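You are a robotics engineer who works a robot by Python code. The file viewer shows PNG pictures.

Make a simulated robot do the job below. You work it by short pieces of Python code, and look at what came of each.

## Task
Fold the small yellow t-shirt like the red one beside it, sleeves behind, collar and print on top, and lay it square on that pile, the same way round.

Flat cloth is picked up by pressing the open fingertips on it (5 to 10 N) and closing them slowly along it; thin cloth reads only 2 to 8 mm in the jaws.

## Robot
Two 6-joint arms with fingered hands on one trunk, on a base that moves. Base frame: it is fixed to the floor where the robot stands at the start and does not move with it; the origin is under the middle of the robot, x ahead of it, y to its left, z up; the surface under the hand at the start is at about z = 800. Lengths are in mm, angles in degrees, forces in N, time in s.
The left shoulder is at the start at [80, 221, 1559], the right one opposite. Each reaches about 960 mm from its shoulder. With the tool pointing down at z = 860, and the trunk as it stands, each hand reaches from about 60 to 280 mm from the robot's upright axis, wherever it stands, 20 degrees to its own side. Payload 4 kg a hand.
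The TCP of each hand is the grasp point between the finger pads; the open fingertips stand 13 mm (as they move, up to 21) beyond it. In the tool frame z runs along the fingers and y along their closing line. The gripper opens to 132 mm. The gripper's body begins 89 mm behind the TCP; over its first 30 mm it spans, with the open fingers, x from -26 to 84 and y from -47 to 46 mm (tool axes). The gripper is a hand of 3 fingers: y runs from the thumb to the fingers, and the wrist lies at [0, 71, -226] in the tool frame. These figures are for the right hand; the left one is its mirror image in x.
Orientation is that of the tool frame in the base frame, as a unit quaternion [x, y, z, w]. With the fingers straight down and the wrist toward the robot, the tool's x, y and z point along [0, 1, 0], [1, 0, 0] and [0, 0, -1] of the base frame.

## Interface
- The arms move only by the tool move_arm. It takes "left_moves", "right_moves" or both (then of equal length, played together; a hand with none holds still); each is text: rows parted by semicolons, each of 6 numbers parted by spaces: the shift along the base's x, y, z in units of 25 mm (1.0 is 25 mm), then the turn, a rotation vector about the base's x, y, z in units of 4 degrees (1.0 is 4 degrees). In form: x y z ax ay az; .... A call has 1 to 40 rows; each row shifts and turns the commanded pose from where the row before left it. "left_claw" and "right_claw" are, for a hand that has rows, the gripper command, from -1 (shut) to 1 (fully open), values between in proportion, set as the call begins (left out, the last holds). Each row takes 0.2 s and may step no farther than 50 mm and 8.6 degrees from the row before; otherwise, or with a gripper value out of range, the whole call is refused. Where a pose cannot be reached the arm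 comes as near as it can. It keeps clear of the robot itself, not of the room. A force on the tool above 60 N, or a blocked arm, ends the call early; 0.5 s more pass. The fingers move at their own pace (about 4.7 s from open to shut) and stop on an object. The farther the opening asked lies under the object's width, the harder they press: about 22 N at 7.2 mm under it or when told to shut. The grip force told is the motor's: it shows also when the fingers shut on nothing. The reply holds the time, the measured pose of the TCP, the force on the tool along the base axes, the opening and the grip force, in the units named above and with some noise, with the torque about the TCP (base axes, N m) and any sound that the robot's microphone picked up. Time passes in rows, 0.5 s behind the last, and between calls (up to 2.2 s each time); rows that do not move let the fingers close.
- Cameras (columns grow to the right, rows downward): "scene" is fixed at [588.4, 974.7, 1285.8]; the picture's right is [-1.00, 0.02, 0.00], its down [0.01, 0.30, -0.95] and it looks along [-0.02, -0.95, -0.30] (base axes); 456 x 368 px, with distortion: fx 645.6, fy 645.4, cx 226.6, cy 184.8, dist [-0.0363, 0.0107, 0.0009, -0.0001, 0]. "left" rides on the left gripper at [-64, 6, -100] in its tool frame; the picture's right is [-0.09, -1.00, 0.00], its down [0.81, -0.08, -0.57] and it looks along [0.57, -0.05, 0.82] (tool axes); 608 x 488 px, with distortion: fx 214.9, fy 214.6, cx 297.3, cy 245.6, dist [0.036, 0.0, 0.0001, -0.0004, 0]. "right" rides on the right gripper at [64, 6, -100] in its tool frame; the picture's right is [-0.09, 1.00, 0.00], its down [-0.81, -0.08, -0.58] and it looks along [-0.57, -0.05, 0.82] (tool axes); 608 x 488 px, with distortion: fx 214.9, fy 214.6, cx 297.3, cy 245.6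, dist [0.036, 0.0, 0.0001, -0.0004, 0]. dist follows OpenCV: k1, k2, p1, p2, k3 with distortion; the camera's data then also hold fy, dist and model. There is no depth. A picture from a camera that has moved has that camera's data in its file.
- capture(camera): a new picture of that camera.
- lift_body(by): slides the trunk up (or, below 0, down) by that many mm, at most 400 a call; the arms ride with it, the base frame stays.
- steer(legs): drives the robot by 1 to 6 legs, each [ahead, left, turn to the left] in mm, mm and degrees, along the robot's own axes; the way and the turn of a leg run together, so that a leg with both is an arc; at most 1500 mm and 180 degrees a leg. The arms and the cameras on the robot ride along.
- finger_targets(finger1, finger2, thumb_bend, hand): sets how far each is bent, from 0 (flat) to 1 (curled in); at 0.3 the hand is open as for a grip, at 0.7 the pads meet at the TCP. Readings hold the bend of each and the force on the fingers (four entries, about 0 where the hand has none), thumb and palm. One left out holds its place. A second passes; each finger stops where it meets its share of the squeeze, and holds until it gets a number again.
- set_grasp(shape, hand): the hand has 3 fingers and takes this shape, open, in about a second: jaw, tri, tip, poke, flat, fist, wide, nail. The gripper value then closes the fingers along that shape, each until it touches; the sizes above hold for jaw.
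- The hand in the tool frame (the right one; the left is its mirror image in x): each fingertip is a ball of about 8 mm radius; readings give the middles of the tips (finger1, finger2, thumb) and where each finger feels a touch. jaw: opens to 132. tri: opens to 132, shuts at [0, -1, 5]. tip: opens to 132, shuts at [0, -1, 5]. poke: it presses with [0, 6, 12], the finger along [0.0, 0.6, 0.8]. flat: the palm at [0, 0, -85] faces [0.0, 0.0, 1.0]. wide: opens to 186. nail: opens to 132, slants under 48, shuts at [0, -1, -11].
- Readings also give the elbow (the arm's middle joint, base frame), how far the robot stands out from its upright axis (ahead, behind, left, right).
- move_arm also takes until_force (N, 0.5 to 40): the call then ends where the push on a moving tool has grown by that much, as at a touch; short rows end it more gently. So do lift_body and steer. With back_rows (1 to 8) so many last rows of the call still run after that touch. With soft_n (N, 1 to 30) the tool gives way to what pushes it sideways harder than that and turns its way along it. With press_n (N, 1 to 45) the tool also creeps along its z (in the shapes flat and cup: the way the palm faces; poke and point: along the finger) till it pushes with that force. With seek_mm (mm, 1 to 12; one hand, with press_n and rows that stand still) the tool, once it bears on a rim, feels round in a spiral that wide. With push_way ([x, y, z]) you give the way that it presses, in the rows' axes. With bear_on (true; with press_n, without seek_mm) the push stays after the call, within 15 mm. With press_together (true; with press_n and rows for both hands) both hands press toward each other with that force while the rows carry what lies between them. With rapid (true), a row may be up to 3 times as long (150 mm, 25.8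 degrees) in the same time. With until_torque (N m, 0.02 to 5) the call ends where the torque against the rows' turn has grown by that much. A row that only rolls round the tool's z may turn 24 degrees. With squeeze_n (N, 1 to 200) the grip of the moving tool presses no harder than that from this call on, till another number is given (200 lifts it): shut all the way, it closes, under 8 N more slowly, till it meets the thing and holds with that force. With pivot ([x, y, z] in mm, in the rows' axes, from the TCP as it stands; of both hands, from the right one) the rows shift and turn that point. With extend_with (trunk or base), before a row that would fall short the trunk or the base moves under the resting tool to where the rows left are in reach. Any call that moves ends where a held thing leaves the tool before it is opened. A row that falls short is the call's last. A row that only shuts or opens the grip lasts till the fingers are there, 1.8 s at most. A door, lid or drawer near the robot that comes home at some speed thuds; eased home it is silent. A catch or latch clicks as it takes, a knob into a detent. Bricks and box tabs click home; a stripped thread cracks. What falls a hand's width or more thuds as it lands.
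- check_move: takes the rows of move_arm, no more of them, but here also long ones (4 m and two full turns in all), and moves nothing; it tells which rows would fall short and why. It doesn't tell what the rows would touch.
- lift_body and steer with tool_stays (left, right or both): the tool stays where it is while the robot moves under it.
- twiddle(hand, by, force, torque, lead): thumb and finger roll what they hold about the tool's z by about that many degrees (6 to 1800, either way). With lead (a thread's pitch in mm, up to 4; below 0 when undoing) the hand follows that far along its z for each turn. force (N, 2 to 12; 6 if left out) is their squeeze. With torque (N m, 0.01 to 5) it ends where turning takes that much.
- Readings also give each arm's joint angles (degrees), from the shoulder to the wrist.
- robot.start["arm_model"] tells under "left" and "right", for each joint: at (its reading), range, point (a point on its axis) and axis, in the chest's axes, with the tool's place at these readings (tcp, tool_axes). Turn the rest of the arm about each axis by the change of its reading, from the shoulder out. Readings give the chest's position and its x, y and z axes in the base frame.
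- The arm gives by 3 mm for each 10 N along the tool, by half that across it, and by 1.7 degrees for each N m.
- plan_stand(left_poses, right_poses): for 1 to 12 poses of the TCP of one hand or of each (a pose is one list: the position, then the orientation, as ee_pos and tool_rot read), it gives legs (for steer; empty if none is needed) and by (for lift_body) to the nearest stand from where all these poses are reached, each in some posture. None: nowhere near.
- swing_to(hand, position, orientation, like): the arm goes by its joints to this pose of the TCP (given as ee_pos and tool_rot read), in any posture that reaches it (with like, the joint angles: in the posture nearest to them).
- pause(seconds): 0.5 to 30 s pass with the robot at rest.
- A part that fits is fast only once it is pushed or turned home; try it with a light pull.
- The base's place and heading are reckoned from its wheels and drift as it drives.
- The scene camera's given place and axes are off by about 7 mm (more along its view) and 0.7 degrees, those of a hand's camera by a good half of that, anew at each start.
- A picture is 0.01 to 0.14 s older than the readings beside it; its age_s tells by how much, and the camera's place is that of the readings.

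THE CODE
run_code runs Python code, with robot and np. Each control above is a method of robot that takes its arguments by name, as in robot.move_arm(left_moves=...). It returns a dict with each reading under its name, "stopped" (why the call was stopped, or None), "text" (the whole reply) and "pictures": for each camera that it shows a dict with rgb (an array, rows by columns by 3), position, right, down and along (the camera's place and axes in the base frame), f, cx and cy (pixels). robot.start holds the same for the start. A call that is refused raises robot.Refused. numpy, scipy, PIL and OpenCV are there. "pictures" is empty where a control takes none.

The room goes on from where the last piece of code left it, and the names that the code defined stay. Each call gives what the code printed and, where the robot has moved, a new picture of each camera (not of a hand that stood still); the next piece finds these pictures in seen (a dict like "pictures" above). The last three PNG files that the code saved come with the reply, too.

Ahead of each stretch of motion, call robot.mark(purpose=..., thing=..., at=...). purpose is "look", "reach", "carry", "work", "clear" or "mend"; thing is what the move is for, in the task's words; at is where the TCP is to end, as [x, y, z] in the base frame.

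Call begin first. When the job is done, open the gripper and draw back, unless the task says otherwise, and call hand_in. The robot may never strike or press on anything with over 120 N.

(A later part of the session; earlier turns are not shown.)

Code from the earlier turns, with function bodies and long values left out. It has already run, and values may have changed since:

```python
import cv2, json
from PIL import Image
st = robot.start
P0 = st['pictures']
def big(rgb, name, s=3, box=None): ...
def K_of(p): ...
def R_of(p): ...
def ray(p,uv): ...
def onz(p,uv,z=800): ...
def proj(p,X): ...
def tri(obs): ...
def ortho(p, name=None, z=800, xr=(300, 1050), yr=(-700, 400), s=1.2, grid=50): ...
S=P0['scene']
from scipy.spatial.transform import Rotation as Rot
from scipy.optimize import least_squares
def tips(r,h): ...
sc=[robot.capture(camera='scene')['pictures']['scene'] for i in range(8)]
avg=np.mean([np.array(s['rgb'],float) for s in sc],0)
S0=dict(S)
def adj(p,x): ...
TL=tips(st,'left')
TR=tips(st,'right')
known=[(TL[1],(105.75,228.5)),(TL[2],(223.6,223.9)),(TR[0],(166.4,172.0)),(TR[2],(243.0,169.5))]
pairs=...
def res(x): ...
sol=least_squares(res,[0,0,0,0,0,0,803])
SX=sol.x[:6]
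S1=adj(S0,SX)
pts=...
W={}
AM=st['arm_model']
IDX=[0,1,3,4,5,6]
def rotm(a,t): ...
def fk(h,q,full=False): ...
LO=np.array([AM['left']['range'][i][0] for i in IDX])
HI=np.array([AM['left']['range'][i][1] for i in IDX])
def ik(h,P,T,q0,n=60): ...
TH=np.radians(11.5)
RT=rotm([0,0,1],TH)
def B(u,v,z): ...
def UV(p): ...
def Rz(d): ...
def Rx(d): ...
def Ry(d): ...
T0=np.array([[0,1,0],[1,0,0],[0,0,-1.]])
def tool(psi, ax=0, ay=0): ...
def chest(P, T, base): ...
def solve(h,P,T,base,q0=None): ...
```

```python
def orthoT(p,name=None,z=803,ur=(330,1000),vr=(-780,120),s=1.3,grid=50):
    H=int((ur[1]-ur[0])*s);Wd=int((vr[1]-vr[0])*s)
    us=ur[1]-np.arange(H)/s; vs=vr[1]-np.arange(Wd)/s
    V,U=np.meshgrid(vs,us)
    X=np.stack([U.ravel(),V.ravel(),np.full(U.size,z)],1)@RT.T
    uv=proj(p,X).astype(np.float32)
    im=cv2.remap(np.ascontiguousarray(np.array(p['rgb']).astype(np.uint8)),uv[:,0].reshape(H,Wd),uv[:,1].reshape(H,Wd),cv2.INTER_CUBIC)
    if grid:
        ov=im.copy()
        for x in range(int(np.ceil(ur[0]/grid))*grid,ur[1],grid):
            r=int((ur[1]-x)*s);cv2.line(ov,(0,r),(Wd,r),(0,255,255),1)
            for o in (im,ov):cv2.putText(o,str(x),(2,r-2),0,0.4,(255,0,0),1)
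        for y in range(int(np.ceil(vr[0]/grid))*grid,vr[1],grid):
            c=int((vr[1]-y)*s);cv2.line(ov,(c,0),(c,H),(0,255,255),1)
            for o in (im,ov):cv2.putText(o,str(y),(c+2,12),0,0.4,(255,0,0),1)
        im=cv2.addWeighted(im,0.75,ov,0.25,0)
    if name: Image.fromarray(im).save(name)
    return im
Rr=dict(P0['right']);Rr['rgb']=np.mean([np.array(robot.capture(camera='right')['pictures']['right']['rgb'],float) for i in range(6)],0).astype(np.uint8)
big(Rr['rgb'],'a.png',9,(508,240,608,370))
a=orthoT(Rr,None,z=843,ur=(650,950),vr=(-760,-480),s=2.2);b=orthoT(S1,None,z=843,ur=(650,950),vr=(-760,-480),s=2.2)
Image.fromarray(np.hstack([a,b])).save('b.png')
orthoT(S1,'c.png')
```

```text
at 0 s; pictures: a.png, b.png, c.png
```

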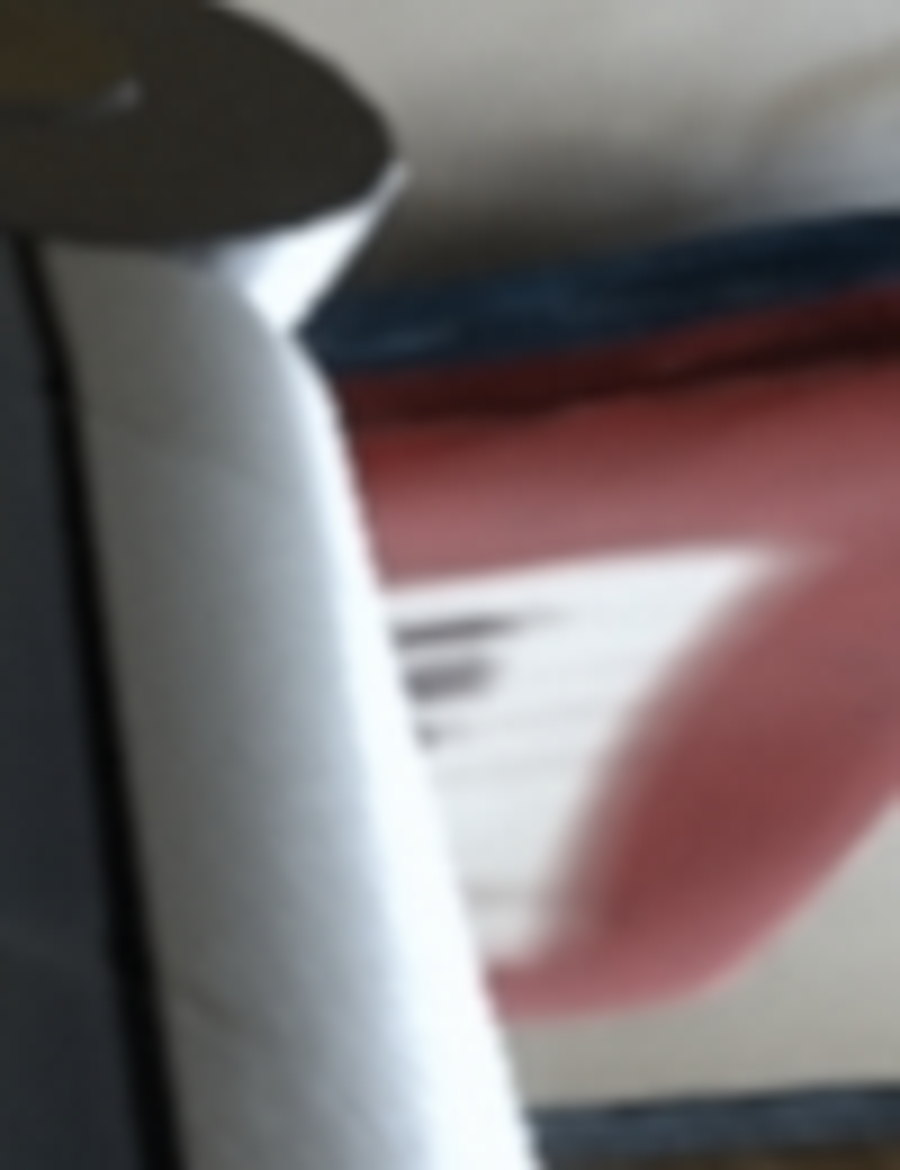

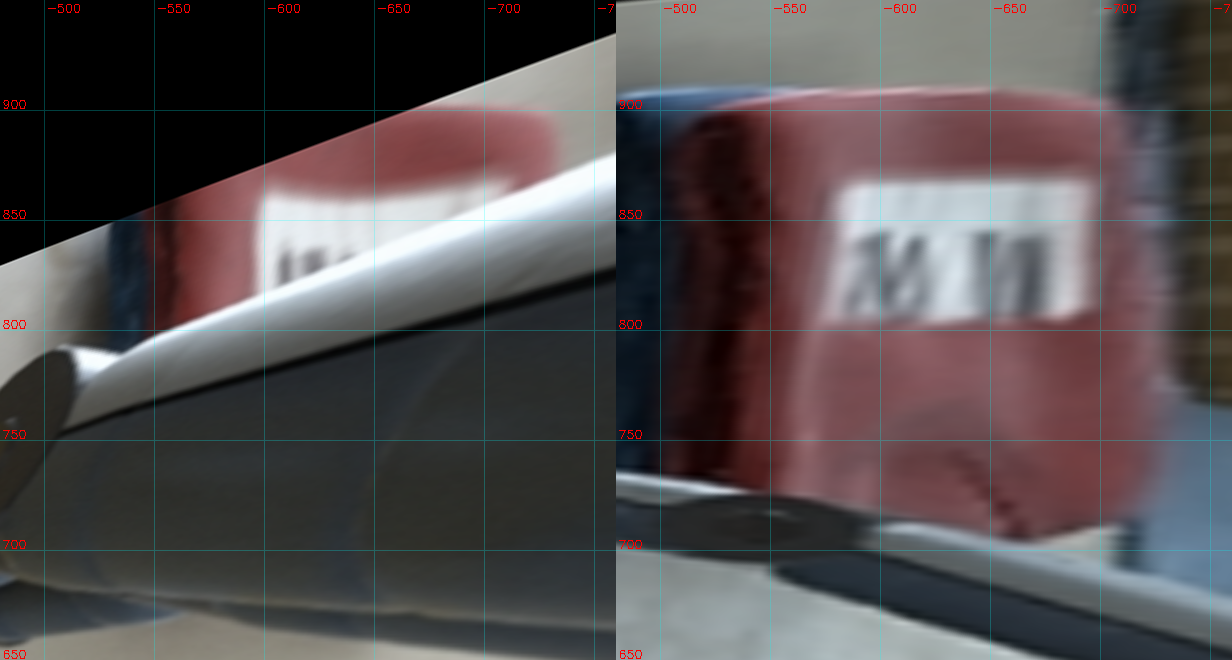

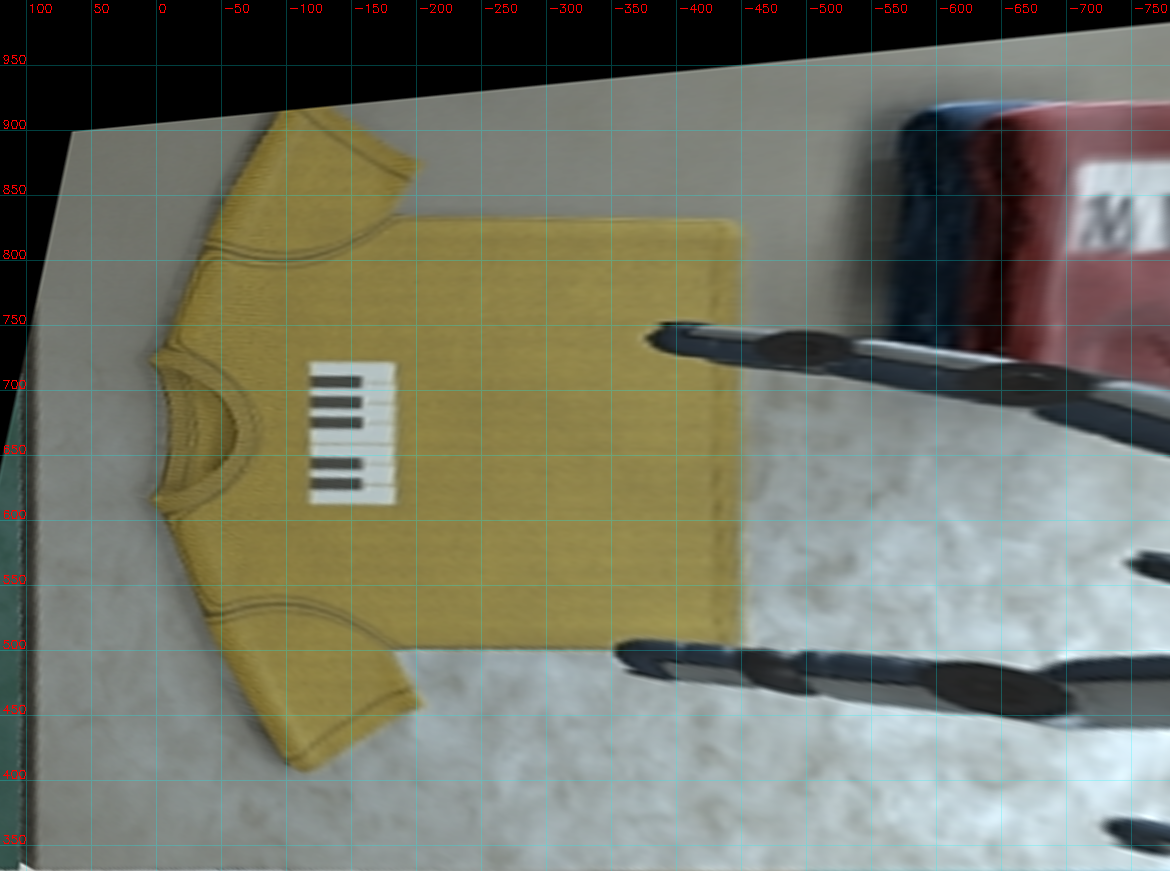

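```python
cur=st
def pose(r,h): return np.array(r[h+'_ee_pos'],float),Rot.from_quat(r[h+'_tool_rot']).as_matrix()
def rows_of(p0,T0_,way):
    out=[];p,T=p0,T0_
    for P,Tn in way:
        out.append(np.r_[(P-p)/25,np.degrees(Rot.from_matrix(Tn@T.T).as_rotvec())/4]);p,T=P,Tn
    return '; '.join(' '.join('%.4f'%x for x in r) for r in out)
def virt(P,T,base):
    # pose that, from the present stand, equals (P,T) from the stand 'base'
    p,t=chest(P,T,base);Rb=Rz(cur['robot x, y, heading'][2])
    return np.array(cur['chest position'])+Rb@p,Rb@t
def vcheck(wl,wr,base):
    a=[virt(P,T,base) for P,T in wl];b=[virt(P,T,base) for P,T in wr]
    r=robot.check_move(left_moves=rows_of(*pose(cur,'left'),a),right_moves=rows_of(*pose(cur,'right'),b))
    return r
base=(0,0,-11.5,1430)
wl=[(B(590,-20,900),tool(-60)),(B(580,-45,900),tool(-120)),(B(580,-45,900),tool(-180)),(B(580,-45,815),tool(-180)),(B(580,-45,1170),tool(-180)),(B(500,-45,1170),tool(-180)),(B(676,-45,990),tool(-180)),(B(500,-45,825),tool(-180,-25))]
wr=[(B(590,-400,900),tool(-60)),(B(580,-425,900),tool(-120)),(B(580,-425,900),tool(-180)),(B(580,-425,815),tool(-180)),(B(580,-425,1170),tool(-180)),(B(500,-425,1170),tool(-180)),(B(676,-425,990),tool(-180)),(B(500,-425,825),tool(-180,-25))]
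print(UV(tool(-180,-25)[:,2])*100)
r=vcheck(wl,wr,base);print(r['text']);print(r.keys())
for (P,T),(P2,T2) in zip(wl,wr): print(solve('left',P,T,base),solve('right',P2,T2,base))
```

```text
[-42.3  -0.  -90.6]
left hand would fall short: row 1, 2, 3, 6 (row 1: joint 5 at its end (1 is at the shoulder); short by 136.0 mm and 48.0 degrees; another posture of the arm reaches the last pose; with extend_with the robot looks for a place from which the rows are in reach)
right hand would fall short: row 1 (row 1: joint 5 at its end (1 is at the shoulder); short by 99.0 mm and 41.0 degrees; another posture of the arm reaches the last pose; with extend_with the robot looks for a place from which the rows are in reach)
left fingertips at the last pose, as now bent (base frame): [[426.0, 52.0, 982.0], [430.0, 28.0, 982.0], [561.0, 66.0, 920.0]]
right fingertips at the last pose, as now bent (base frame): [[506.0, -345.0, 982.0], [501.0, -321.0, 982.0], [636.0, -307.0, 920.0]]
dict_keys(['stopped', 'text', 'left hand would fall short', 'right hand would fall short', 'left fingertips at the last pose, as now bent (base frame)', 'right fingertips at the last pose, as now bent (base frame)', 'pictures'])
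(array([ -17.8,   32.1,   62.7,  -24.6, -128.1,  -40.3]), np.float64(0.0005667256944844088), np.float64(-13.105388647150164)) (array([   9.7,   46.1,   37.6,   26.3, -114.7,   43.3]), np.float64(0.0007753803168835577), np.float64(0.2892849056548812))
(array([ -24.6,   22.3,   78.3,  -40.7, -102.2,  -92.4]), np.float64(0.00035950293560978375), np.float64(12.836984757089184)) (array([ 15. ,  30.8,  64.8,  39.9, -92.2,  96.4]), np.float64(0.0005416035232523326), np.float64(22.794970048186556))
(array([ -21. ,   12.3,   92.7,  -21.3,  -71.2, -146.8]), np.float64(0.004406571455216549), np.float64(25.183114874354146)) (array([ 10.6,  20.8,  80.6,  15.5, -64.6, 155.9]), np.float64(0.022260501912370084), np.float64(16.094252364047463))
(array([ -21. ,   11.8,   79.1,  -23.9,  -58.2, -140.8]), np.float64(0.022492628518911616), np.float64(31.153659395866498)) (array([ 10.6,  21.3,  65.6,  18.2, -50.7, 151. ]), np.float64(0.02154422981157045), np.float64(21.046679958665322))
(array([ -20.9,   32.3,  113.1,  -21.3, -109. , -161.3]), np.float64(0.00023389845164102467), np.float64(5.953306872773894)) (array([  10.6,   38.1,  101.4,   14.2, -101.4,  165.6]), np.float64(0.008835113096264453), np.float64(6.409540140989861))
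(array([ -27.2,   26. ,  126. ,  -26.5, -116.4, -160.9]), np.float64(0.006630642269465539), np.float64(-1.3597013431913751)) (array([  14.5,   30.5,  116.9,   17.4, -109.7,  165.5]), np.float64(0.0003256060888158933), np.float64(5.318366061766852))
(array([ -15.5,   28.1,   84.4,  -17.4,  -76.6, -154.5]), np.float64(0.00026353780895591906), np.float64(17.497332381231217)) (array([  7.1,  38.2,  67.1,  12.8, -67.6, 160.5]), np.float64(0.04731932811540846), np.float64(11.476984044639266))
(array([ -19.5,   14.7,   78.4,   -7.7,  -80.4, -148.5]), np.float64(0.0007094572238549706), np.float64(23.479035056293924)) (array([  9.7,  24.6,  63.7,   5.5, -74.6, 158. ]), np.float64(0.011408741998145528), np.float64(14.041327716573676))
at 0 s; pictures: scene
```

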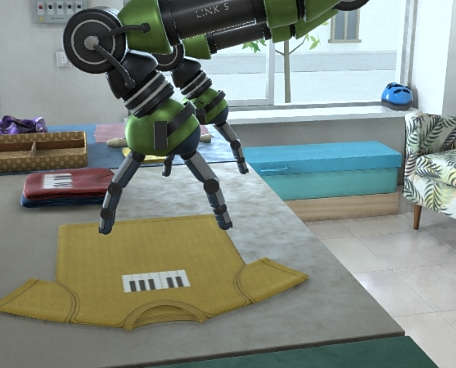

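```python
def vcheck2(prel,prer,wl,wr,bases):
    if isinstance(bases,tuple): bases=[bases]*len(wl)
    a=prel+[virt(P,T,b) for (P,T),b in zip(wl,bases)];b_=prer+[virt(P,T,b) for (P,T),b in zip(wr,bases)]
    r=robot.check_move(left_moves=rows_of(*pose(cur,'left'),a),right_moves=rows_of(*pose(cur,'right'),b_))
    return '\n'.join(l for l in r['text'].split('\n') if 'fingertips' not in l)
prel=[(np.array([600,214,960.]),tool(45))];prer=[(np.array([590,-220,940.]),tool(45))]
for base in [(0,0,-11.5,1430),(0,0,-35,1430),(10,100,-40,1400),(10,200,-45,1400)]:
  for us,vm in [(540,-222),(540,-350)]:
    for sp in (0,8):
        d=62
        wl=[(B(us+d+80,vm+60,900),tool(90,0,0)),(B(us+d,vm,815),tool(90,0,sp))]
        wr=[(B(us-d-30,vm-30,900),tool(90,0,0)),(B(us-d,vm,815),tool(90,0,-sp))]
        print(base,us,vm,sp,UV(tool(90,0,sp)[:,2])*100)
        print('   ',solve('left',*wl[-1],base),solve('right',*wr[-1],base))
        print('   ',vcheck2(prel,prer,wl,wr,base)[:600])
```

```text
3. , -77.9]), np.float64(0.0003553645244933209), np.float64(21.958653358535514))
    left hand would fall short: row 1, 3 (row 1: joint 5 at its end (1 is at the shoulder); short by 52.0 mm and 48.0 degrees; the last pose is in reach with the trunk moved by -150.0 mm; with extend_with the robot looks for a place from which the rows are in reach)
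(0, 0, -11.5, 1430) 540 -350 0 [   0.    0. -100.]
    (array([-33.7,  51.8,  15.5,  35.6, -39.5, 115.2]), np.float64(60.51643823067572), np.float64(13.5)) (array([ -5.5,   9.9,  81.7, -39.8, -87.5, -95.7]), np.float64(0.00020292304080053313), np.float64(27.514746554905628))
    left hand would fall short: row 1, 2, 3 (row 1: joint 5 at its end (1 is at the shoulder); short by 52.0 mm and 48.0 degrees; the last pose is in reach with the trunk moved by -250.0 mm; with extend_with the robot looks for a place from which the rows are in reach)
(0, 0, -11.5, 1430) 540 -350 8 [-13.9   0.  -99. ]
    (array([-32.2,  54.6,  10.3,  44.5, -42.3, 110.5]), np.float64(69.28869580797979), np.float64(8.289929744714044)) (array([ -5. ,   4.9,  87.5, -39.3, -81.8, -91.6]), np.float64(0.0006239036995519304), np.float64(33.23093654616184))
    left hand would fall short: row 1, 2, 3 (row 1: joint 5 at its end (1 is at the shoulder); short by 52.0 mm and 48.0 degrees; the last pose is in reach with the trunk moved by -250.0 mm; with extend_with the robot looks for a place from which the rows are in reach)
(0, 0, -35, 1430) 540 -222 0 [   0.    0. -100.]
    (array([  0.1,  19. ,  69.1,  34.9, -67. , 117.1]), np.float64(0.0013196822508187384), np.float64(47.99526930165891)) (array([-43.1,  27.7,  55.7, -39.4, -90.2, -79.7]), np.float64(0.000758758404972208), np.float64(24.80613197259224))
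    left hand would fall short: row 1 (row 1: joint 5 at its end (1 is at the shoulder); short by 52.0 mm and 48.0 degrees; another posture of the arm reaches the last pose; with extend_with the robot looks for a place from which the rows are in reach)
(0, 0, -35, 1430) 540 -222 8 [-13.9   0.  -99. ]
    (array([  2. ,  23.9,  61.2,  39.1, -71.3, 117.6]), np.float64(0.0007410474226047689), np.float64(43.69086599636509)) (array([-43.6,  21.6,  64.9, -40.6, -86.9, -76.1]), np.float64(0.0038432537349939004), np.float64(28.09705632496923))
    left hand would fall short: row 1 (row 1: joint 5 at its end (1 is at the shoulder); short by 52.0 mm and 48.0 degrees; another posture of the arm reaches the last pose; with extend_with the robot looks for a place from which the rows are in reach)
(0, 0, -35, 1430) 540 -350 0 [   0.    0. -100.]
    (array([-10.3,  37.3,  39.2,  35.2, -51.6, 119.2]), np.float64(0.020898501148884464), np.float64(37.19323935880908)) (array([-29.5,  27.1,  56.6, -40.2, -81.8, -90.3]), np.float64(0.0018248239760848843), np.float64(33.20329121100278))
    left hand would fall short: row 1 (row 1: joint 5 at its end (1 is at the shoulder); short by 52.0 mm and 48.0 degrees; another posture of the arm reaches the last pose; with extend_with the robot looks for a place from which the rows are in reach)
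(0, 0, -35, 1430) 540 -350 8 [-13.9   0.  -99. ]
    (array([ -8.2,  50.5,  13.3,  46. , -48.8, 109.5]), np.float64(0.04855079010627628), np.float64(11.275982016451053)) (array([-29.2,  21. ,  65.7, -39.9, -77.8, -87.3]), np.float64(0.0009415499755794756), np.float64(37.228794577421326))
    left hand would fall short: row 1 (row 1: joint 5 at its end (1 is at the shoulder); short by 52.0 mm and 48.0 degrees; another posture of the arm reaches the last pose; with extend_with the robot looks for a place from which the rows are in reach)
(10, 100, -40, 1400) 540 -222 0 [   0.    0. -100.]
    (array([ -3.5,  24.9,  65.1,  31.3, -63.9, 126.2]), np.float64(0.03254397792792939), np.float64(45.83344431331119)) (array([-36.9,  27.6,  60.9, -39.9, -87. , -91.5]), np.float64(0.0013496496544101913), np.float64(28.037402433083287))
    left hand would fall short: row 1 (row 1: joint 5 at its end (1 is at the shoulder); short by 52.0 mm and 48.0 degrees; another posture of the arm reaches the last pose; with extend_with the robot looks for a place from which the rows are in reach)
(10, 100, -40, 1400) 540 -222 8 [-13.9   0.  -99. ]
    (array([ -1.3,  29.6,  57.2,  36.8, -67.5, 125.7]), np.float64(0.0027775131913683046), np.float64(46.30695659500009)) (array([-36.7,  21.8,  69.7, -39.7, -83. , -88.4]), np.float64(0.000504654707539155), np.float64(32.0317012230271))
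    left hand would fall short: row 1 (row 1: joint 5 at its end (1 is at the shoulder); short by 52.0 mm and 48.0 degrees; another posture of the arm reaches the last pose; with extend_with the robot looks for a place from which the rows are in reach)
(10, 100, -40, 1400) 540 -350 0 [   0.    0. -100.]
    (array([-12. ,  52.1,  16.5,  36.6, -41. , 120. ]), np.float64(5.04701961789618), np.float64(14.518050108353066)) (array([-23.9,  32.2,  53.3, -39.4, -76.4, -99.7]), np.float64(0.0007540514545274896), np.float64(38.62125104560393))
    left hand would fall short: row 1, 3 (row 1: joint 5 at its end (1 is at the shoulder); short by 52.0 mm and 48.0 degrees; the last pose is in reach with the trunk moved by -150.0 mm; with extend_with the robot looks for a place from which the rows are in reach)
(10, 100, -40, 1400) 540 -350 8 [-13.9   0.  -99. ]
    (array([ -9.9,  50.9,  20. ,  39. , -48. , 122.9]), np.float64(22.38976611642864), np.float64(18.0)) (array([-23. ,  26. ,  63.1, -37.6, -72.6, -97.8]), np.float64(0.0054572970461593375), np.float64(42.44718956284872))
    left hand would fall short: row 1, 3 (row 1: joint 5 at its end (1 is at the shoulder); short by 52.0 mm and 48.0 degrees; the last pose is in reach with the trunk moved by -50.0 mm; with extend_with the robot looks for a place from which the rows are in reach)
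(10, 200, -45, 1400) 540 -222 0 [   0.    0. -100.]
    (array([ -4.9,  36.6,  45.7,  30.8, -54. , 127.9]), np.float64(0.04148880032360396), np.float64(43.74309090277285)) (array([-31.4,  35.4,  47.9, -39.9, -76.2, -96.3]), np.float64(0.0013998782847987167), np.float64(38.803951339617015))
    left hand would fall short: row 1 (row 1: joint 5 at its end (1 is at the shoulder); short by 52.0 mm and 48.0 degrees; another posture of the arm reaches the last pose; with extend_with the robot looks for a place from which the rows are in reach)
(10, 200, -45, 1400) 540 -222 8 [-13.9   0.  -99. ]
    (array([ -2.7,  43.4,  33. ,  38.5, -55.3, 124.1]), np.float64(0.02166203751960561), np.float64(30.97148809760509)) (array([-30.6,  28.6,  59. , -38.5, -72.9, -94.7]), np.float64(0.0005039469652049177), np.float64(42.068525780319405))
    left hand would fall short: row 1 (row 1: joint 5 at its end (1 is at the shoulder); short by 52.0 mm and 48.0 degrees; another posture of the arm reaches the last pose; with extend_with the robot looks for a place from which the rows are in reach)
(10, 200, -45, 1400) 540 -350 0 [   0.    0. -100.]
    (array([-12. ,  49.3,  25.1,  28.6, -38.5, 131.4]), np.float64(50.78854130413827), np.float64(23.05130954715372)) (array([-19.9,  54.1,  12.1, -44.5, -55.9, -92.7]), np.float64(1.4582244855485287), np.float64(10.104062028900131))
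    left hand would fall short: row 1, 2, 3 (row 1: joint 5 at its end (1 is at the shoulder); short by 52.0 mm and 48.0 degrees; the last pose is in reach with the trunk moved by -150.0 mm; with extend_with the robot looks for a place from which the rows are in reach)
(10, 200, -45, 1400) 540 -350 8 [-13.9   0.  -99. ]
    (array([-10. ,  50.1,  24.4,  33.8, -43.1, 131.5]), np.float64(63.95138044809137), np.float64(22.44985363416103)) (array([-18.6,  39.5,  40. , -37.8, -59.3, -99.6]), np.float64(0.04412046709309478), np.float64(38.04121936069953))
    left hand would fall short: row 1, 2, 3 (row 1: joint 5 at its end (1 is at the shoulder); short by 52.0 mm and 48.0 degrees; the last pose is in reach with the trunk moved by -250.0 mm; with extend_with the robot looks for a place from which the rows are in reach)
at 0 s; pictures: scene
```

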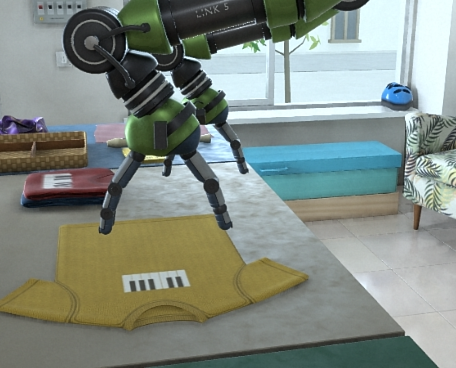

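```python
def caps(h,q):
    P,T,pts,axs=fk(h,q,True);sx=1 if h=='right' else -1
    L=lambda x,y,z:P+T@np.array([sx*x,y,z])
    return {'up':(pts[1],pts[2],55),'fore':(pts[2],pts[4],40),'wrist':(pts[4]-axs[4]*20,pts[4]+axs[4]*20,42),'flange':(pts[4],L(0,0,-140),36),'ball':(L(0,0,-130),L(0,0,-135),48),'cam':(L(64,-5,-105),L(64,17,-105),22),'fing':(L(0,0,-90),L(0,0,0),28)}
def segd(a,b,c,d):
    t=np.linspace(0,1,25)[:,None];A=a+(b-a)*t;C=c+(d-c)*t
    return np.linalg.norm(A[:,None]-C[None],axis=2).min()
def clear(ql,qr):
    a=caps('left',ql);b=caps('right',qr)
    return min((round(segd(x[0],x[1],y[0],y[1])-x[2]-y[2]),k,k2) for k,x in a.items() for k2,y in b.items())
def both(l,r,base):
    ql,el,ml=solve('left',*l,base);qr,er,mr=solve('right',*r,base)
    return f'L {np.round(ql)} e{el:.0f} m{ml:.0f} R {np.round(qr)} e{er:.0f} m{mr:.0f} clear {clear(ql,qr)}'
for base in [(0,0,-11.5,1350),(0,0,-35,1400),(10,100,-40,1400)]:
  for us,vm in [(520,-222),(520,-320)]:
    for sp in (0,8):
        print(base,us,vm,sp,both((B(us+62,vm,815),tool(90,0,sp)),(B(us-62,vm,815),tool(90,0,-sp)),base))
print()
for base in [(20,-662,0,1200),(20,-830,8,1200),(20,-900,15,1200),(120,-900,15,1200)]:
  for ax in (0,15,25):
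        print(base,ax,both((B(905,-600,860),tool(180,ax,0)),(B(905,-724,860),tool(180,ax,0)),base))
prel=[(np.array([650,214,998.]),tool(45))];prer=[(np.array([600,-220,940.]),tool(45))]
base=(0,0,-35,1400)
for d in (62,45,20):
    wl=[(B(520+d+80,-160,900),tool(90,0,0)),(B(520+d,-222,815),tool(90,0,0))]
    wr=[(B(520-d-30,-250,900),tool(90,0,0)),(B(520-d,-222,815),tool(90,0,0))]
    print(d,vcheck2(prel,prer,wl,wr,base))
```

```text
(0, 0, -11.5, 1350) 520 -222 0 L [-26.  33.  61.  33. -70. 123.] e0 m45 R [ -22.    8.   97.  -42. -109.  -92.] e0 m6 clear (-16, 'fore', 'wrist')
(0, 0, -11.5, 1350) 520 -222 8 L [-24.  38.  51.  38. -73. 122.] e0 m42 R [ -23.    3.  103.  -42. -104.  -87.] e0 m11 clear (19, 'fore', 'wrist')
(0, 0, -11.5, 1350) 520 -320 0 L [-33.  51.  28.  35. -54. 120.] e0 m26 R [  -9.    7.   99.  -41. -101. -102.] e0 m14 clear (2, 'fore', 'wrist')
(0, 0, -11.5, 1350) 520 -320 8 L [-31.  53.  25.  39. -57. 120.] e12 m23 R [ -9.   2. 104. -40. -95. -97.] e0 m20 clear (43, 'fore', 'wrist')
(0, 0, -35, 1400) 520 -222 0 L [ -1.  16.  79.  33. -72. 122.] e0 m43 R [-43.  23.  68. -40. -96. -84.] e0 m19 clear (-17, 'fore', 'wrist')
(0, 0, -35, 1400) 520 -222 8 L [  1.  20.  72.  38. -76. 123.] e0 m39 R [-44.  17.  76. -41. -92. -80.] e0 m23 clear (15, 'fore', 'wrist')
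(0, 0, -35, 1400) 520 -320 0 L [-10.  27.  62.  31. -62. 126.] e0 m46 R [-33.  22.  70. -40. -90. -93.] e0 m25 clear (-2, 'fore', 'wrist')
(0, 0, -35, 1400) 520 -320 8 L [ -7.  32.  53.  37. -66. 126.] e0 m46 R [-32.  17.  77. -40. -85. -89.] e0 m30 clear (39, 'fore', 'wrist')
(10, 100, -40, 1400) 520 -222 0 L [ -5.  22.  69.  30. -64. 128.] e0 m44 R [-37.  24.  67. -40. -89. -93.] e0 m26 clear (-3, 'fore', 'wrist')
(10, 100, -40, 1400) 520 -222 8 L [ -3.  27.  62.  36. -68. 128.] e0 m44 R [-37.  18.  75. -40. -84. -90.] e0 m31 clear (37, 'fore', 'wrist')
(10, 100, -40, 1400) 520 -320 0 L [-12.  38.  43.  30. -52. 129.] e0 m41 R [ -26.   27.   63.  -39.  -81. -100.] e0 m34 clear (10, 'fore', 'wrist')
(10, 100, -40, 1400) 520 -320 8 L [ -9.  46.  29.  39. -53. 124.] e0 m27 R [-26.  21.  71. -38. -76. -97.] e0 m39 clear (60, 'fore', 'wrist')

(20, -662, 0, 1200) 0 L [ -12.   76.    9.  -10.  -44. -164.] e34 m7 R [ -12.   76.    9.  -10.  -44. -164.] e34 m7 clear (19, 'wrist', 'wrist')
(20, -662, 0, 1200) 15 L [ -13.   63.   32.  -16.  -42. -160.] e0 m12 R [ -13.   63.   31.  -16.  -42. -160.] e0 m12 clear (2, 'wrist', 'wrist')
(20, -662, 0, 1200) 25 L [ -14.   53.   48.  -20.  -39. -158.] e0 m14 R [ -14.   53.   48.  -20.  -39. -158.] e0 m14 clear (3, 'wrist', 'wrist')
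(20, -830, 8, 1200) 0 L [ -8.  76.  11.   0. -42. 180.] e44 m-8 R [ -16.   69.   25.  -17.  -53. -151.] e46 m21 clear (30, 'wrist', 'wrist')
(20, -830, 8, 1200) 15 L [ -8.  73.  12.   0. -30. 180.] e2 m-8 R [ -18.   68.   22.  -31.  -42. -141.] e12 m20 clear (14, 'wrist', 'wrist')
(20, -830, 8, 1200) 25 L [ -8.  56.  42.   0. -33. 180.] e0 m-8 R [ -19.   61.   32.  -41.  -38. -133.] e0 m30 clear (8, 'wrist', 'wrist')
(20, -900, 15, 1200) 0 L [-10.  80.   1.   4. -37. 174.] e69 m-2 R [ -13.   68.   26.  -21.  -53. -146.] e45 m24 clear (32, 'wrist', 'wrist')
(20, -900, 15, 1200) 15 L [-10.  77.   4.   8. -25. 170.] e31 m2 R [ -16.   67.   23.  -34.  -44. -136.] e16 m21 clear (16, 'wrist', 'wrist')
(20, -900, 15, 1200) 25 L [-10.  69.  17.  13. -21. 166.] e8 m6 R [ -17.   64.   25.  -49.  -40. -124.] e0 m23 clear (11, 'wrist', 'wrist')
(120, -900, 15, 1200) 0 L [-10.  64.  35.   4. -59. 174.] e0 m-2 R [ -17.   60.   42.  -22.  -69. -146.] e0 m26 clear (5, 'wrist', 'wrist')
(120, -900, 15, 1200) 15 L [ -9.  48.  61.   6. -55. 173.] e0 m-1 R [ -20.   48.   61.  -32.  -64. -143.] e0 m29 clear (5, 'wrist', 'wrist')
(120, -900, 15, 1200) 25 L [ -9.  41.  70.   8. -47. 172.] e0 m-0 R [ -22.   42.   68.  -40.  -58. -139.] e0 m33 clear (7, 'wrist', 'wrist')
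62 right hand would fall short: row 3 (row 3: the arm would meet the other arm; short by 11.0 mm and 0.0 degrees; another posture of the arm reaches the last pose; with extend_with the robot looks for a place from which the rows are in reach)
45 left hand would fall short: row 3 (row 3: the arm would meet the other arm; short by 23.0 mm and 0.0 degrees; another posture of the arm reaches the last pose; with extend_with the robot looks for a place from which the rows are in reach)
right hand would fall short: row 3 (row 3: the arm would meet the other arm; short by 12.0 mm and 0.0 degrees; another posture of the arm reaches the last pose; with extend_with the robot looks for a place from which the rows are in reach)
20 every row is in reach
at 0 s; pictures: scene
```

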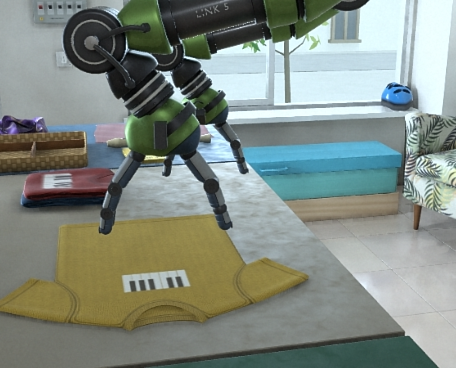

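```python
import itertools,time
def frameposes(c,phi,z,ax=0,half=190,ayl=0,ayr=0):
    n=np.array([np.cos(np.radians(phi)),np.sin(np.radians(phi))]);t=np.array([-n[1],n[0]])
    l=np.array(c)+t*half;r=np.array(c)-t*half
    return (B(l[0],l[1],z),tool(-180+phi,ax,ayl)),(B(r[0],r[1],z),tool(-180+phi,ax,ayr))
def path1(cf,phi,axh=0):
    n=np.array([np.cos(np.radians(phi)),np.sin(np.radians(phi))]);c0=np.array([580,-235.]);cf=np.array(cf,float)
    return [frameposes(c0,0,815),frameposes(c0,0,1000),frameposes((c0+cf)/2,phi/2,1170,axh),frameposes(cf,phi,1165,axh),frameposes(cf+n*176,phi,990),frameposes(cf+n*110,phi,915,12),frameposes(cf,phi,825,25)]
def evalpath(way,base,verbose=False):
    ql=[-21,12,79,-24,-58,-141];qr=[10,21,65,18,-50,151];worst=99;cl=999
    for l,r in way:
        ql,el,ml=solve('left',*l,base,ql);qr,er,mr=solve('right',*r,base,qr)
        m=min(ml,mr,(ql[2]-12),(qr[2]-12))-(el+er)/2;worst=min(worst,m)
        if verbose:print(np.round(ql),round(el),np.round(qr),round(er),clear(ql,qr))
        elif worst<-8: return worst,0
        else: cl=min(cl,clear(ql,qr)[0])
    return worst,cl
t0=time.time();out=[]
for phi in (60,75,90):
  best=[]
  for vb,hb,cz,cf,axh in itertools.product((0,-120,-240,-340),(-11.5,10,30),(1380,1450,1520),[(560,-130),(580,-230),(560,-330)],(0,)):
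    base=(10,vb,hb,cz);w,cl=evalpath(path1(cf,phi,axh),base)
    best.append((min(w,cl/3),round(w),cl,base,cf))
  best.sort(reverse=True);print(phi);[print('  ',b) for b in best[:6]]
print(time.time()-t0)
```

```text
60
   (np.float64(-5.765813839826718), -6, 78, (10, -120, 30, 1520), (560, -130))
   (np.float64(-8.027938240041884), -8, 0, (10, -240, 30, 1450), (560, -130))
   (np.float64(-8.332704789635772), -8, 0, (10, -120, -11.5, 1450), (580, -230))
   (np.float64(-8.35479061684763), -8, 0, (10, -120, -11.5, 1450), (560, -130))
   (np.float64(-8.747620215327554), -9, 0, (10, 0, -11.5, 1450), (580, -230))
   (np.float64(-8.92089700599019), -9, 0, (10, -120, 30, 1520), (560, -330))
75
   (np.float64(-11.025685850291792), -11, 0, (10, 0, 10, 1380), (560, -330))
   (np.float64(-11.059014727884422), -11, 0, (10, -240, 10, 1380), (580, -230))
   (np.float64(-11.059014727884422), -11, 0, (10, -240, 10, 1380), (560, -130))
   (np.float64(-11.059014727884422), -11, 0, (10, -240, 10, 1380), (560, -330))
   (np.float64(-11.27050293277623), -11, 0, (10, 0, 10, 1380), (580, -230))
   (np.float64(-11.578985318539207), -12, 0, (10, -240, 10, 1450), (580, -230))
90
   (np.float64(-8.57306477175415), -9, 0, (10, -240, 30, 1380), (580, -230))
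   (np.float64(-8.807088548020205), -9, 0, (10, -240, 30, 1380), (560, -130))
   (np.float64(-9.039156446469978), -9, 0, (10, 0, 10, 1520), (560, -330))
   (np.float64(-9.113543257880286), -9, 0, (10, -120, -11.5, 1520), (580, -230))
   (np.float64(-9.130355334117564), -9, 0, (10, -120, 30, 1380), (580, -230))
   (np.float64(-9.60565982159816), -10, 0, (10, 0, 30, 1380), (560, -130))
9.423790693283081
at 0 s; pictures: none, as the robot has not moved
```

```python
def pq(P,T): return [float(x) for x in P]+[float(x) for x in Rot.from_matrix(T).as_quat()]
for ax in (0,15,-20):
    r=robot.plan_stand(left_poses=[pq(B(905,-600,860),tool(180,ax,0)),pq(B(700,-600,1060),tool(180,0,0))],right_poses=[pq(B(905,-724,860),tool(180,ax,0)),pq(B(700,-724,1060),tool(180,0,0))])
    print(ax,r['text'])
    if r.get('legs'):
        x,y,hd=cur['robot x, y, heading']
        for a,l,t in r['legs']:
            print('leg',a,l,t)
```

```text
0 legs: [[375.0, -300.0, 0.0], [0.0, 0.0, -15.0]]
by: -100.0
leg 375.0 -300.0 0.0
leg 0.0 0.0 -15.0
15 legs: [[375.0, -300.0, 0.0], [0.0, 0.0, -15.0]]
by: -100.0
leg 375.0 -300.0 0.0
leg 0.0 0.0 -15.0
-20 legs: None
by: None
at 0 s; pictures: scene
```

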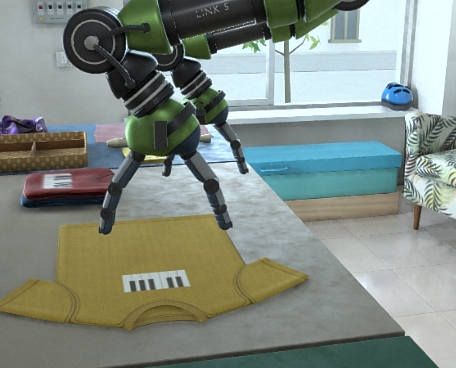

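```python
def ease(s): return s*s*(3-2*s)
def trap(s,a=0.15):
    v=1/(1-a)
    return v*s*s/(2*a) if s<a else (1-v*(1-s)**2/(2*a) if s>1-a else v*(s-a/2))
def chk(wl,wr):
    kw={}
    if wl: kw['left_moves']=rows_of(*pose(cur,'left'),wl)
    if wr: kw['right_moves']=rows_of(*pose(cur,'right'),wr)
    r=robot.check_move(**kw);return '\n'.join(l for l in r['text'].split('\n') if 'fingertips' not in l)
def qnow(h): return np.array(cur[h+'_joint angles'])[IDX]
def basenow():
    x,y,hd=cur['robot x, y, heading'];u,v,_=UV([x,y,0]);return (u,v,hd-11.5,cur['chest position'][2])
def trace(wl,wr,base=None,every=1):
    base=base or basenow();ql,qr=qnow('left'),qnow('right')
    for i,(l,r) in enumerate(zip(wl,wr)):
        ql,el,ml=solve('left',*l,base,ql);qr,er,mr=solve('right',*r,base,qr)
        if i%every==0 or i==len(wl)-1: print(i,np.round(ql),round(el),round(ml),np.round(qr),round(er),round(mr),clear(ql,qr))
N=26
def reach(h,goal,lag):
    p0,Tc=pose(cur,h);way=[]
    err=Rot.from_matrix(Tc@T0.T).as_rotvec()
    for i in range(1,N+1):
        s=i/N;a=trap(s,0.12);b=ease(np.clip((s-lag)/(1-lag),0,1))
        p=p0+(goal-p0)*b;p[2]=p0[2]+(goal[2]-p0[2])*ease(min(1,s*2.5))
        way.append((p,Rot.from_rotvec(err*(1-a)).as_matrix()@Rz(-168.5*a)@T0))
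    return way
wl=reach('left',B(579,-48,960),0.15);wr=reach('right',B(579,-422,960),0.0)
trace(wl,wr,every=2);print(chk(wl,wr))
```

```text
0 [  -0.   54.   17.   -0. -111.   -1.] 0 4 [  -0.   41.   32.    1. -114.    1.] 0 1 (269, 'cam', 'cam')
2 [  -1.   56.   12.   -6. -107.   -9.] 1 8 [   1.   41.   33.    6. -114.   10.] 0 1 (270, 'cam', 'cam')
4 [  -3.   55.   12.  -14. -104.  -21.] 1 10 [   3.   39.   37.   15. -114.   23.] 0 1 (274, 'cam', 'cam')
6 [ -5.  58.   2. -21. -95. -30.] 0 0 [   5.   38.   41.   23. -112.   37.] 0 3 (287, 'cam', 'cam')
8 [ -13.  389.    0. -143. -136.  154.] 656 -265 [   7.   36.   45.   30. -108.   49.] 0 7 (317, 'up', 'up')
10 [ -10.  396.   44.  -34. -102.  300.] 0 -272 [   9.   33.   49.   35. -103.   62.] 0 12 (267, 'wrist', 'ball')
12 [-13. 391.  53. -38. -98. 288.] 0 -267 [ 11.  31.  53.  38. -96.  73.] 0 19 (253, 'wrist', 'ball')
14 [-16. 386.  61. -40. -92. 277.] 0 -262 [ 12.  29.  56.  40. -89.  85.] 0 26 (246, 'wrist', 'ball')
16 [-18. 382.  67. -40. -86. 266.] 0 -258 [ 12.  27.  60.  40. -81.  97.] 0 34 (245, 'wrist', 'ball')
18 [-20. 378.  73. -38. -79. 255.] 0 -254 [ 12.  25.  63.  37. -72. 109.] 0 43 (251, 'wrist', 'ball')
20 [-21. 375.  77. -35. -72. 243.] 0 -251 [ 12.  23.  66.  33. -64. 123.] 0 49 (260, 'wrist', 'fore')
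22 [-21. 373.  81. -29. -65. 229.] 0 -249 [ 11.  21.  69.  25. -57. 139.] 0 33 (252, 'wrist', 'fore')
24 [-21. 372.  82. -24. -61. 219.] 0 -248 [ 10.  21.  69.  18. -54. 151.] 0 21 (249, 'wrist', 'fore')
25 [-21. 371.  82. -23. -61. 218.] 0 -247 [ 10.  21.  69.  17. -54. 153.] 0 19 (248, 'wrist', 'fore')
every row is in reach
at 0 s; pictures: scene
```

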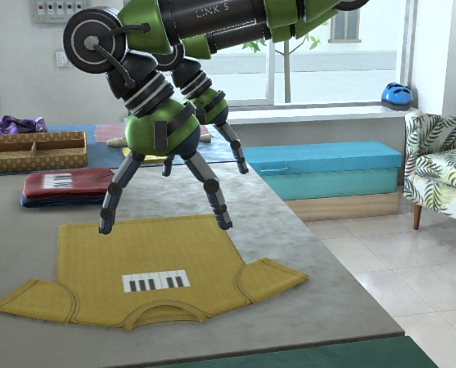

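```python
def ik(h,P,T,q0,n=60):
    q=np.array(q0,float);q[2]=max(q[2],12)
    for it in range(n):
        p,t,pts,axs=fk(h,q,True)
        e=np.r_[P-p,200*Rot.from_matrix(T@t.T).as_rotvec()]
        if np.linalg.norm(e)<0.05:break
        J=np.array([np.r_[np.cross(a,p-o),200*a] for a,o in zip(axs,pts)]).T
        dq=np.degrees(np.linalg.solve(J.T@J+200*np.eye(6),J.T@e));m=np.abs(dq).max()
        q+=dq*min(1,8/max(m,1e-9)); q[2]=max(q[2],4)
    return q,np.linalg.norm(e)
def reach(h,goal,lag,zs):
    p0,Tc=pose(cur,h);way=[]
    err=Rot.from_matrix(Tc@T0.T).as_rotvec()
    for i in range(1,N+1):
        s=i/N;a=trap(s,0.12);b=ease(np.clip((s-lag)/(1-lag),0,1))
        p=p0+(goal-p0)*b;p[2]=p0[2]+(goal[2]-p0[2])*ease(min(1,s*zs))
        way.append((p,Rot.from_rotvec(err*(1-a)).as_matrix()@Rz(-168.5*a)@T0))
    return way
wl=reach('left',B(579,-48,960),0.05,1.4);wr=reach('right',B(579,-422,960),0.0,2.0)
trace(wl,wr,every=2)
LOG=[]
CMD={h:pose(cur,h) for h in ('left','right')}
def show(r):
    for h in ('left','right'):
        p,T=pose(r,h)
        print(h,'uvz',UV(p),'F',UV(r[h+'_contact_force']),'open',r[h+'_opening'],'grip',r[h+'_gripper_force'],'ff',r[h+'_finger forces'],'tips',r[h+'_fingertips'],'q',r[h+'_joint angles'])
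    print('t',r['clock'],'stopped',r['stopped'],'base',r['robot x, y, heading'],'chest',r['chest position'],'out',r['stands out'],[ (k,r[k]) for k in r if 'sound' in k or 'short' in k])
def go(wl=None,wr=None,quiet=False,**kw):
    global cur
    if wl: kw['left_moves']=rows_of(*CMD['left'],wl)
    if wr: kw['right_moves']=rows_of(*CMD['right'],wr)
    r=robot.move_arm(**kw);cur=r;LOG.append(r)
    for h,w in (('left',wl),('right',wr)):
        if w: CMD[h]=w[-1] if not (r['stopped'] or 'press_n' in kw) else pose(r,h)
    if not quiet: show(r)
    return r
def claw(mm): return float(np.clip(mm/66-1,-1,1))
c=chk(wl,wr);print(c)
if 'every row' in c:
    robot.mark(purpose='reach',thing='yellow t-shirt, shoulder and hem on the near fold line',at=[float(x) for x in B(579,-48,818)])
    r=go(wl[:14],wr[:14],left_claw=claw(70),right_claw=claw(70));PM=r['pictures']
```

```text
0 [  -0.   53.   18.   -0. -112.   -1.] 0 3 [  -0.   41.   32.    1. -114.    1.] 0 1 (269, 'cam', 'cam')
2 [  -1.   52.   19.   -6. -112.   -9.] 0 3 [   1.   41.   33.    6. -114.   10.] 0 1 (269, 'cam', 'cam')
4 [  -4.   48.   27.  -15. -113.  -22.] 0 2 [   3.   40.   35.   15. -113.   23.] 0 2 (267, 'cam', 'cam')
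6 [  -6.   43.   35.  -22. -112.  -36.] 0 3 [   5.   38.   40.   23. -111.   36.] 0 4 (277, 'cam', 'cam')
8 [  -9.   39.   43.  -29. -110.  -49.] 0 5 [   7.   36.   44.   30. -107.   49.] 0 8 (271, 'wrist', 'cam')
10 [ -12.   34.   50.  -34. -106.  -61.] 0 9 [   9.   34.   48.   35. -102.   61.] 0 13 (257, 'wrist', 'ball')
12 [ -14.   30.   56.  -38. -100.  -72.] 0 15 [ 11.  31.  53.  38. -96.  73.] 0 19 (243, 'wrist', 'ball')
14 [-17.  26.  62. -40. -94. -82.] 0 21 [ 12.  29.  56.  40. -89.  85.] 0 26 (236, 'wrist', 'ball')
16 [-19.  22.  68. -40. -87. -93.] 0 28 [ 12.  27.  60.  40. -81.  97.] 0 34 (238, 'wrist', 'ball')
18 [ -21.   18.   73.  -38.  -80. -104.] 0 35 [ 12.  25.  63.  37. -72. 109.] 0 43 (246, 'wrist', 'ball')
20 [ -21.   15.   77.  -35.  -73. -117.] 0 42 [ 12.  23.  66.  33. -64. 123.] 0 49 (256, 'wrist', 'fore')
22 [ -21.   13.   81.  -29.  -65. -131.] 0 41 [ 11.  21.  69.  25. -57. 139.] 0 33 (251, 'wrist', 'fore')
24 [ -21.   12.   82.  -24.  -61. -141.] 0 31 [ 10.  21.  69.  18. -54. 151.] 0 21 (249, 'wrist', 'fore')
25 [ -21.   11.   82.  -23.  -61. -142.] 0 30 [ 10.  21.  69.  17. -54. 153.] 0 19 (248, 'wrist', 'fore')
every row is in reach
left uvz [622.4  14.6 967.8] F [-0.1  0.1  0.1] open 69.4 grip 0.0 ff [0.0, 0.0, 0.0, 0.0, 0.1, 0.0] tips [[-12.7, 43.1, 5.0], [12.3, 43.1, 5.4], [0.3, -43.4, 3.5]] q [-16.3, 26.6, 0.0, 62.3, -38.9, -98.2, -77.8]
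right uvz [ 561.4 -383.8  961.3] F [-0.3 -0.3 -0.2] open 69.1 grip 0.0 ff [0.0, 0.0, 0.0, 0.0, 0.0, 0.1] tips [[11.6, 41.5, 5.0], [-12.1, 41.6, 5.1], [-0.4, -43.9, 3.9]] q [11.7, 29.0, 0.0, 57.3, 39.1, -93.8, 79.7]
t 4.2 stopped None base [0.6, -1.4, -0.3] chest [4.8, -0.9, 1558.6] out [720.0, 290.0, 310.0, 400.0] []
at 4 s; pictures: scene, right, left
```

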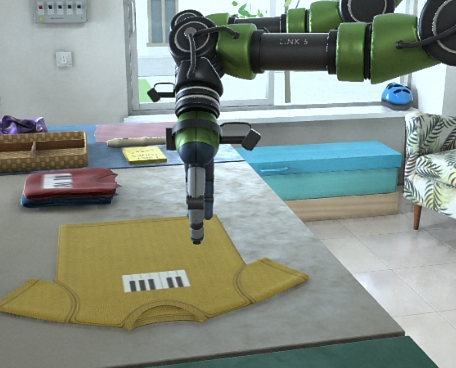

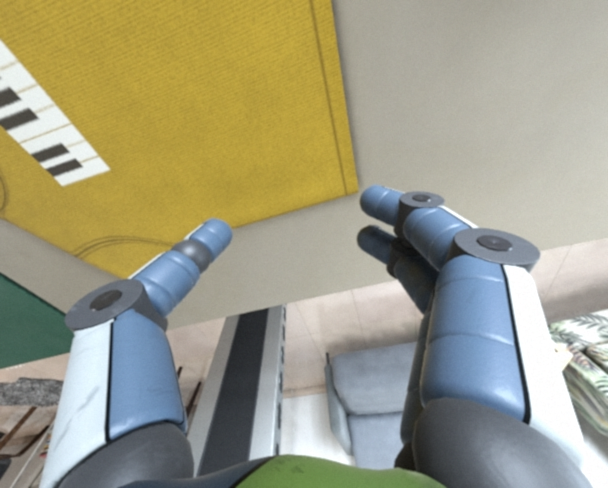

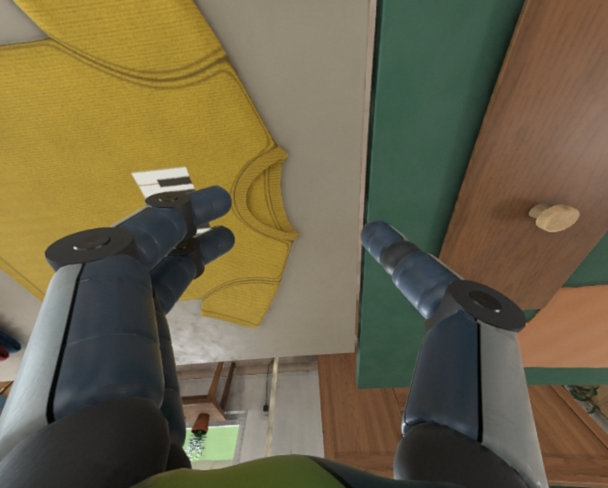

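```python
def avgcap(cam,n=6):
    ps=[robot.capture(camera=cam)['pictures'][cam] for i in range(n)]
    p=dict(ps[-1]);p['rgb']=np.mean([np.array(q['rgb'],float) for q in ps],0).astype(np.uint8)
    return adj(p,SX) if cam=='scene' else p
Sp=avgcap('scene')
big(Sp['rgb'],'pile.png',10,(10,155,135,220))
r=go(wl[14:],wr[14:],left_claw=claw(48),right_claw=claw(48));PH=r['pictures']
a=orthoT(PH['left'],None,ur=(380,950),vr=(-780,100),s=1.4);b=orthoT(PH['right'],None,ur=(380,950),vr=(-780,100),s=1.4)
Image.fromarray(a).save('a.png');Image.fromarray(b).save('b.png')
```

```text
left uvz [575.8 -46.8 962.5] F [-0.3  0.3  0. ] open 47.8 grip 0.0 ff [0.0, 0.1, 0.0, 0.1, 0.1, 0.1] tips [[-13.1, 33.0, 5.0], [11.6, 31.3, 4.4], [0.3, -33.2, 4.6]] q [-21.5, 11.2, 0.0, 83.8, -23.6, -62.1, -141.9]
right uvz [ 576.9 -421.2  961.7] F [ 0.5  0.2 -0.2] open 47.7 grip 0.1 ff [0.1, 0.0, 0.1, 0.0, 0.0, 0.0] tips [[11.8, 31.9, 4.5], [-11.9, 31.8, 4.8], [-0.1, -32.9, 3.5]] q [10.4, 19.9, 0.0, 71.5, 17.3, -54.9, 152.7]
t 7.0 stopped None base [0.6, -1.4, -0.3] chest [4.1, -0.9, 1558.6] out [720.0, 290.0, 310.0, 390.0] []
Traceback (most recent call last):
  File "code14", line 9, in <module>
    a=orthoT(PH['left'],None,ur=(380,950),vr=(-780,100),s=1.4);b=orthoT(PH['right'],None,ur=(380,950),vr=(-780,100),s=1.4)
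             ~~^^^^^^^^
KeyError: 'left'
at 7 s; pictures: scene, right, left, pile.png
```

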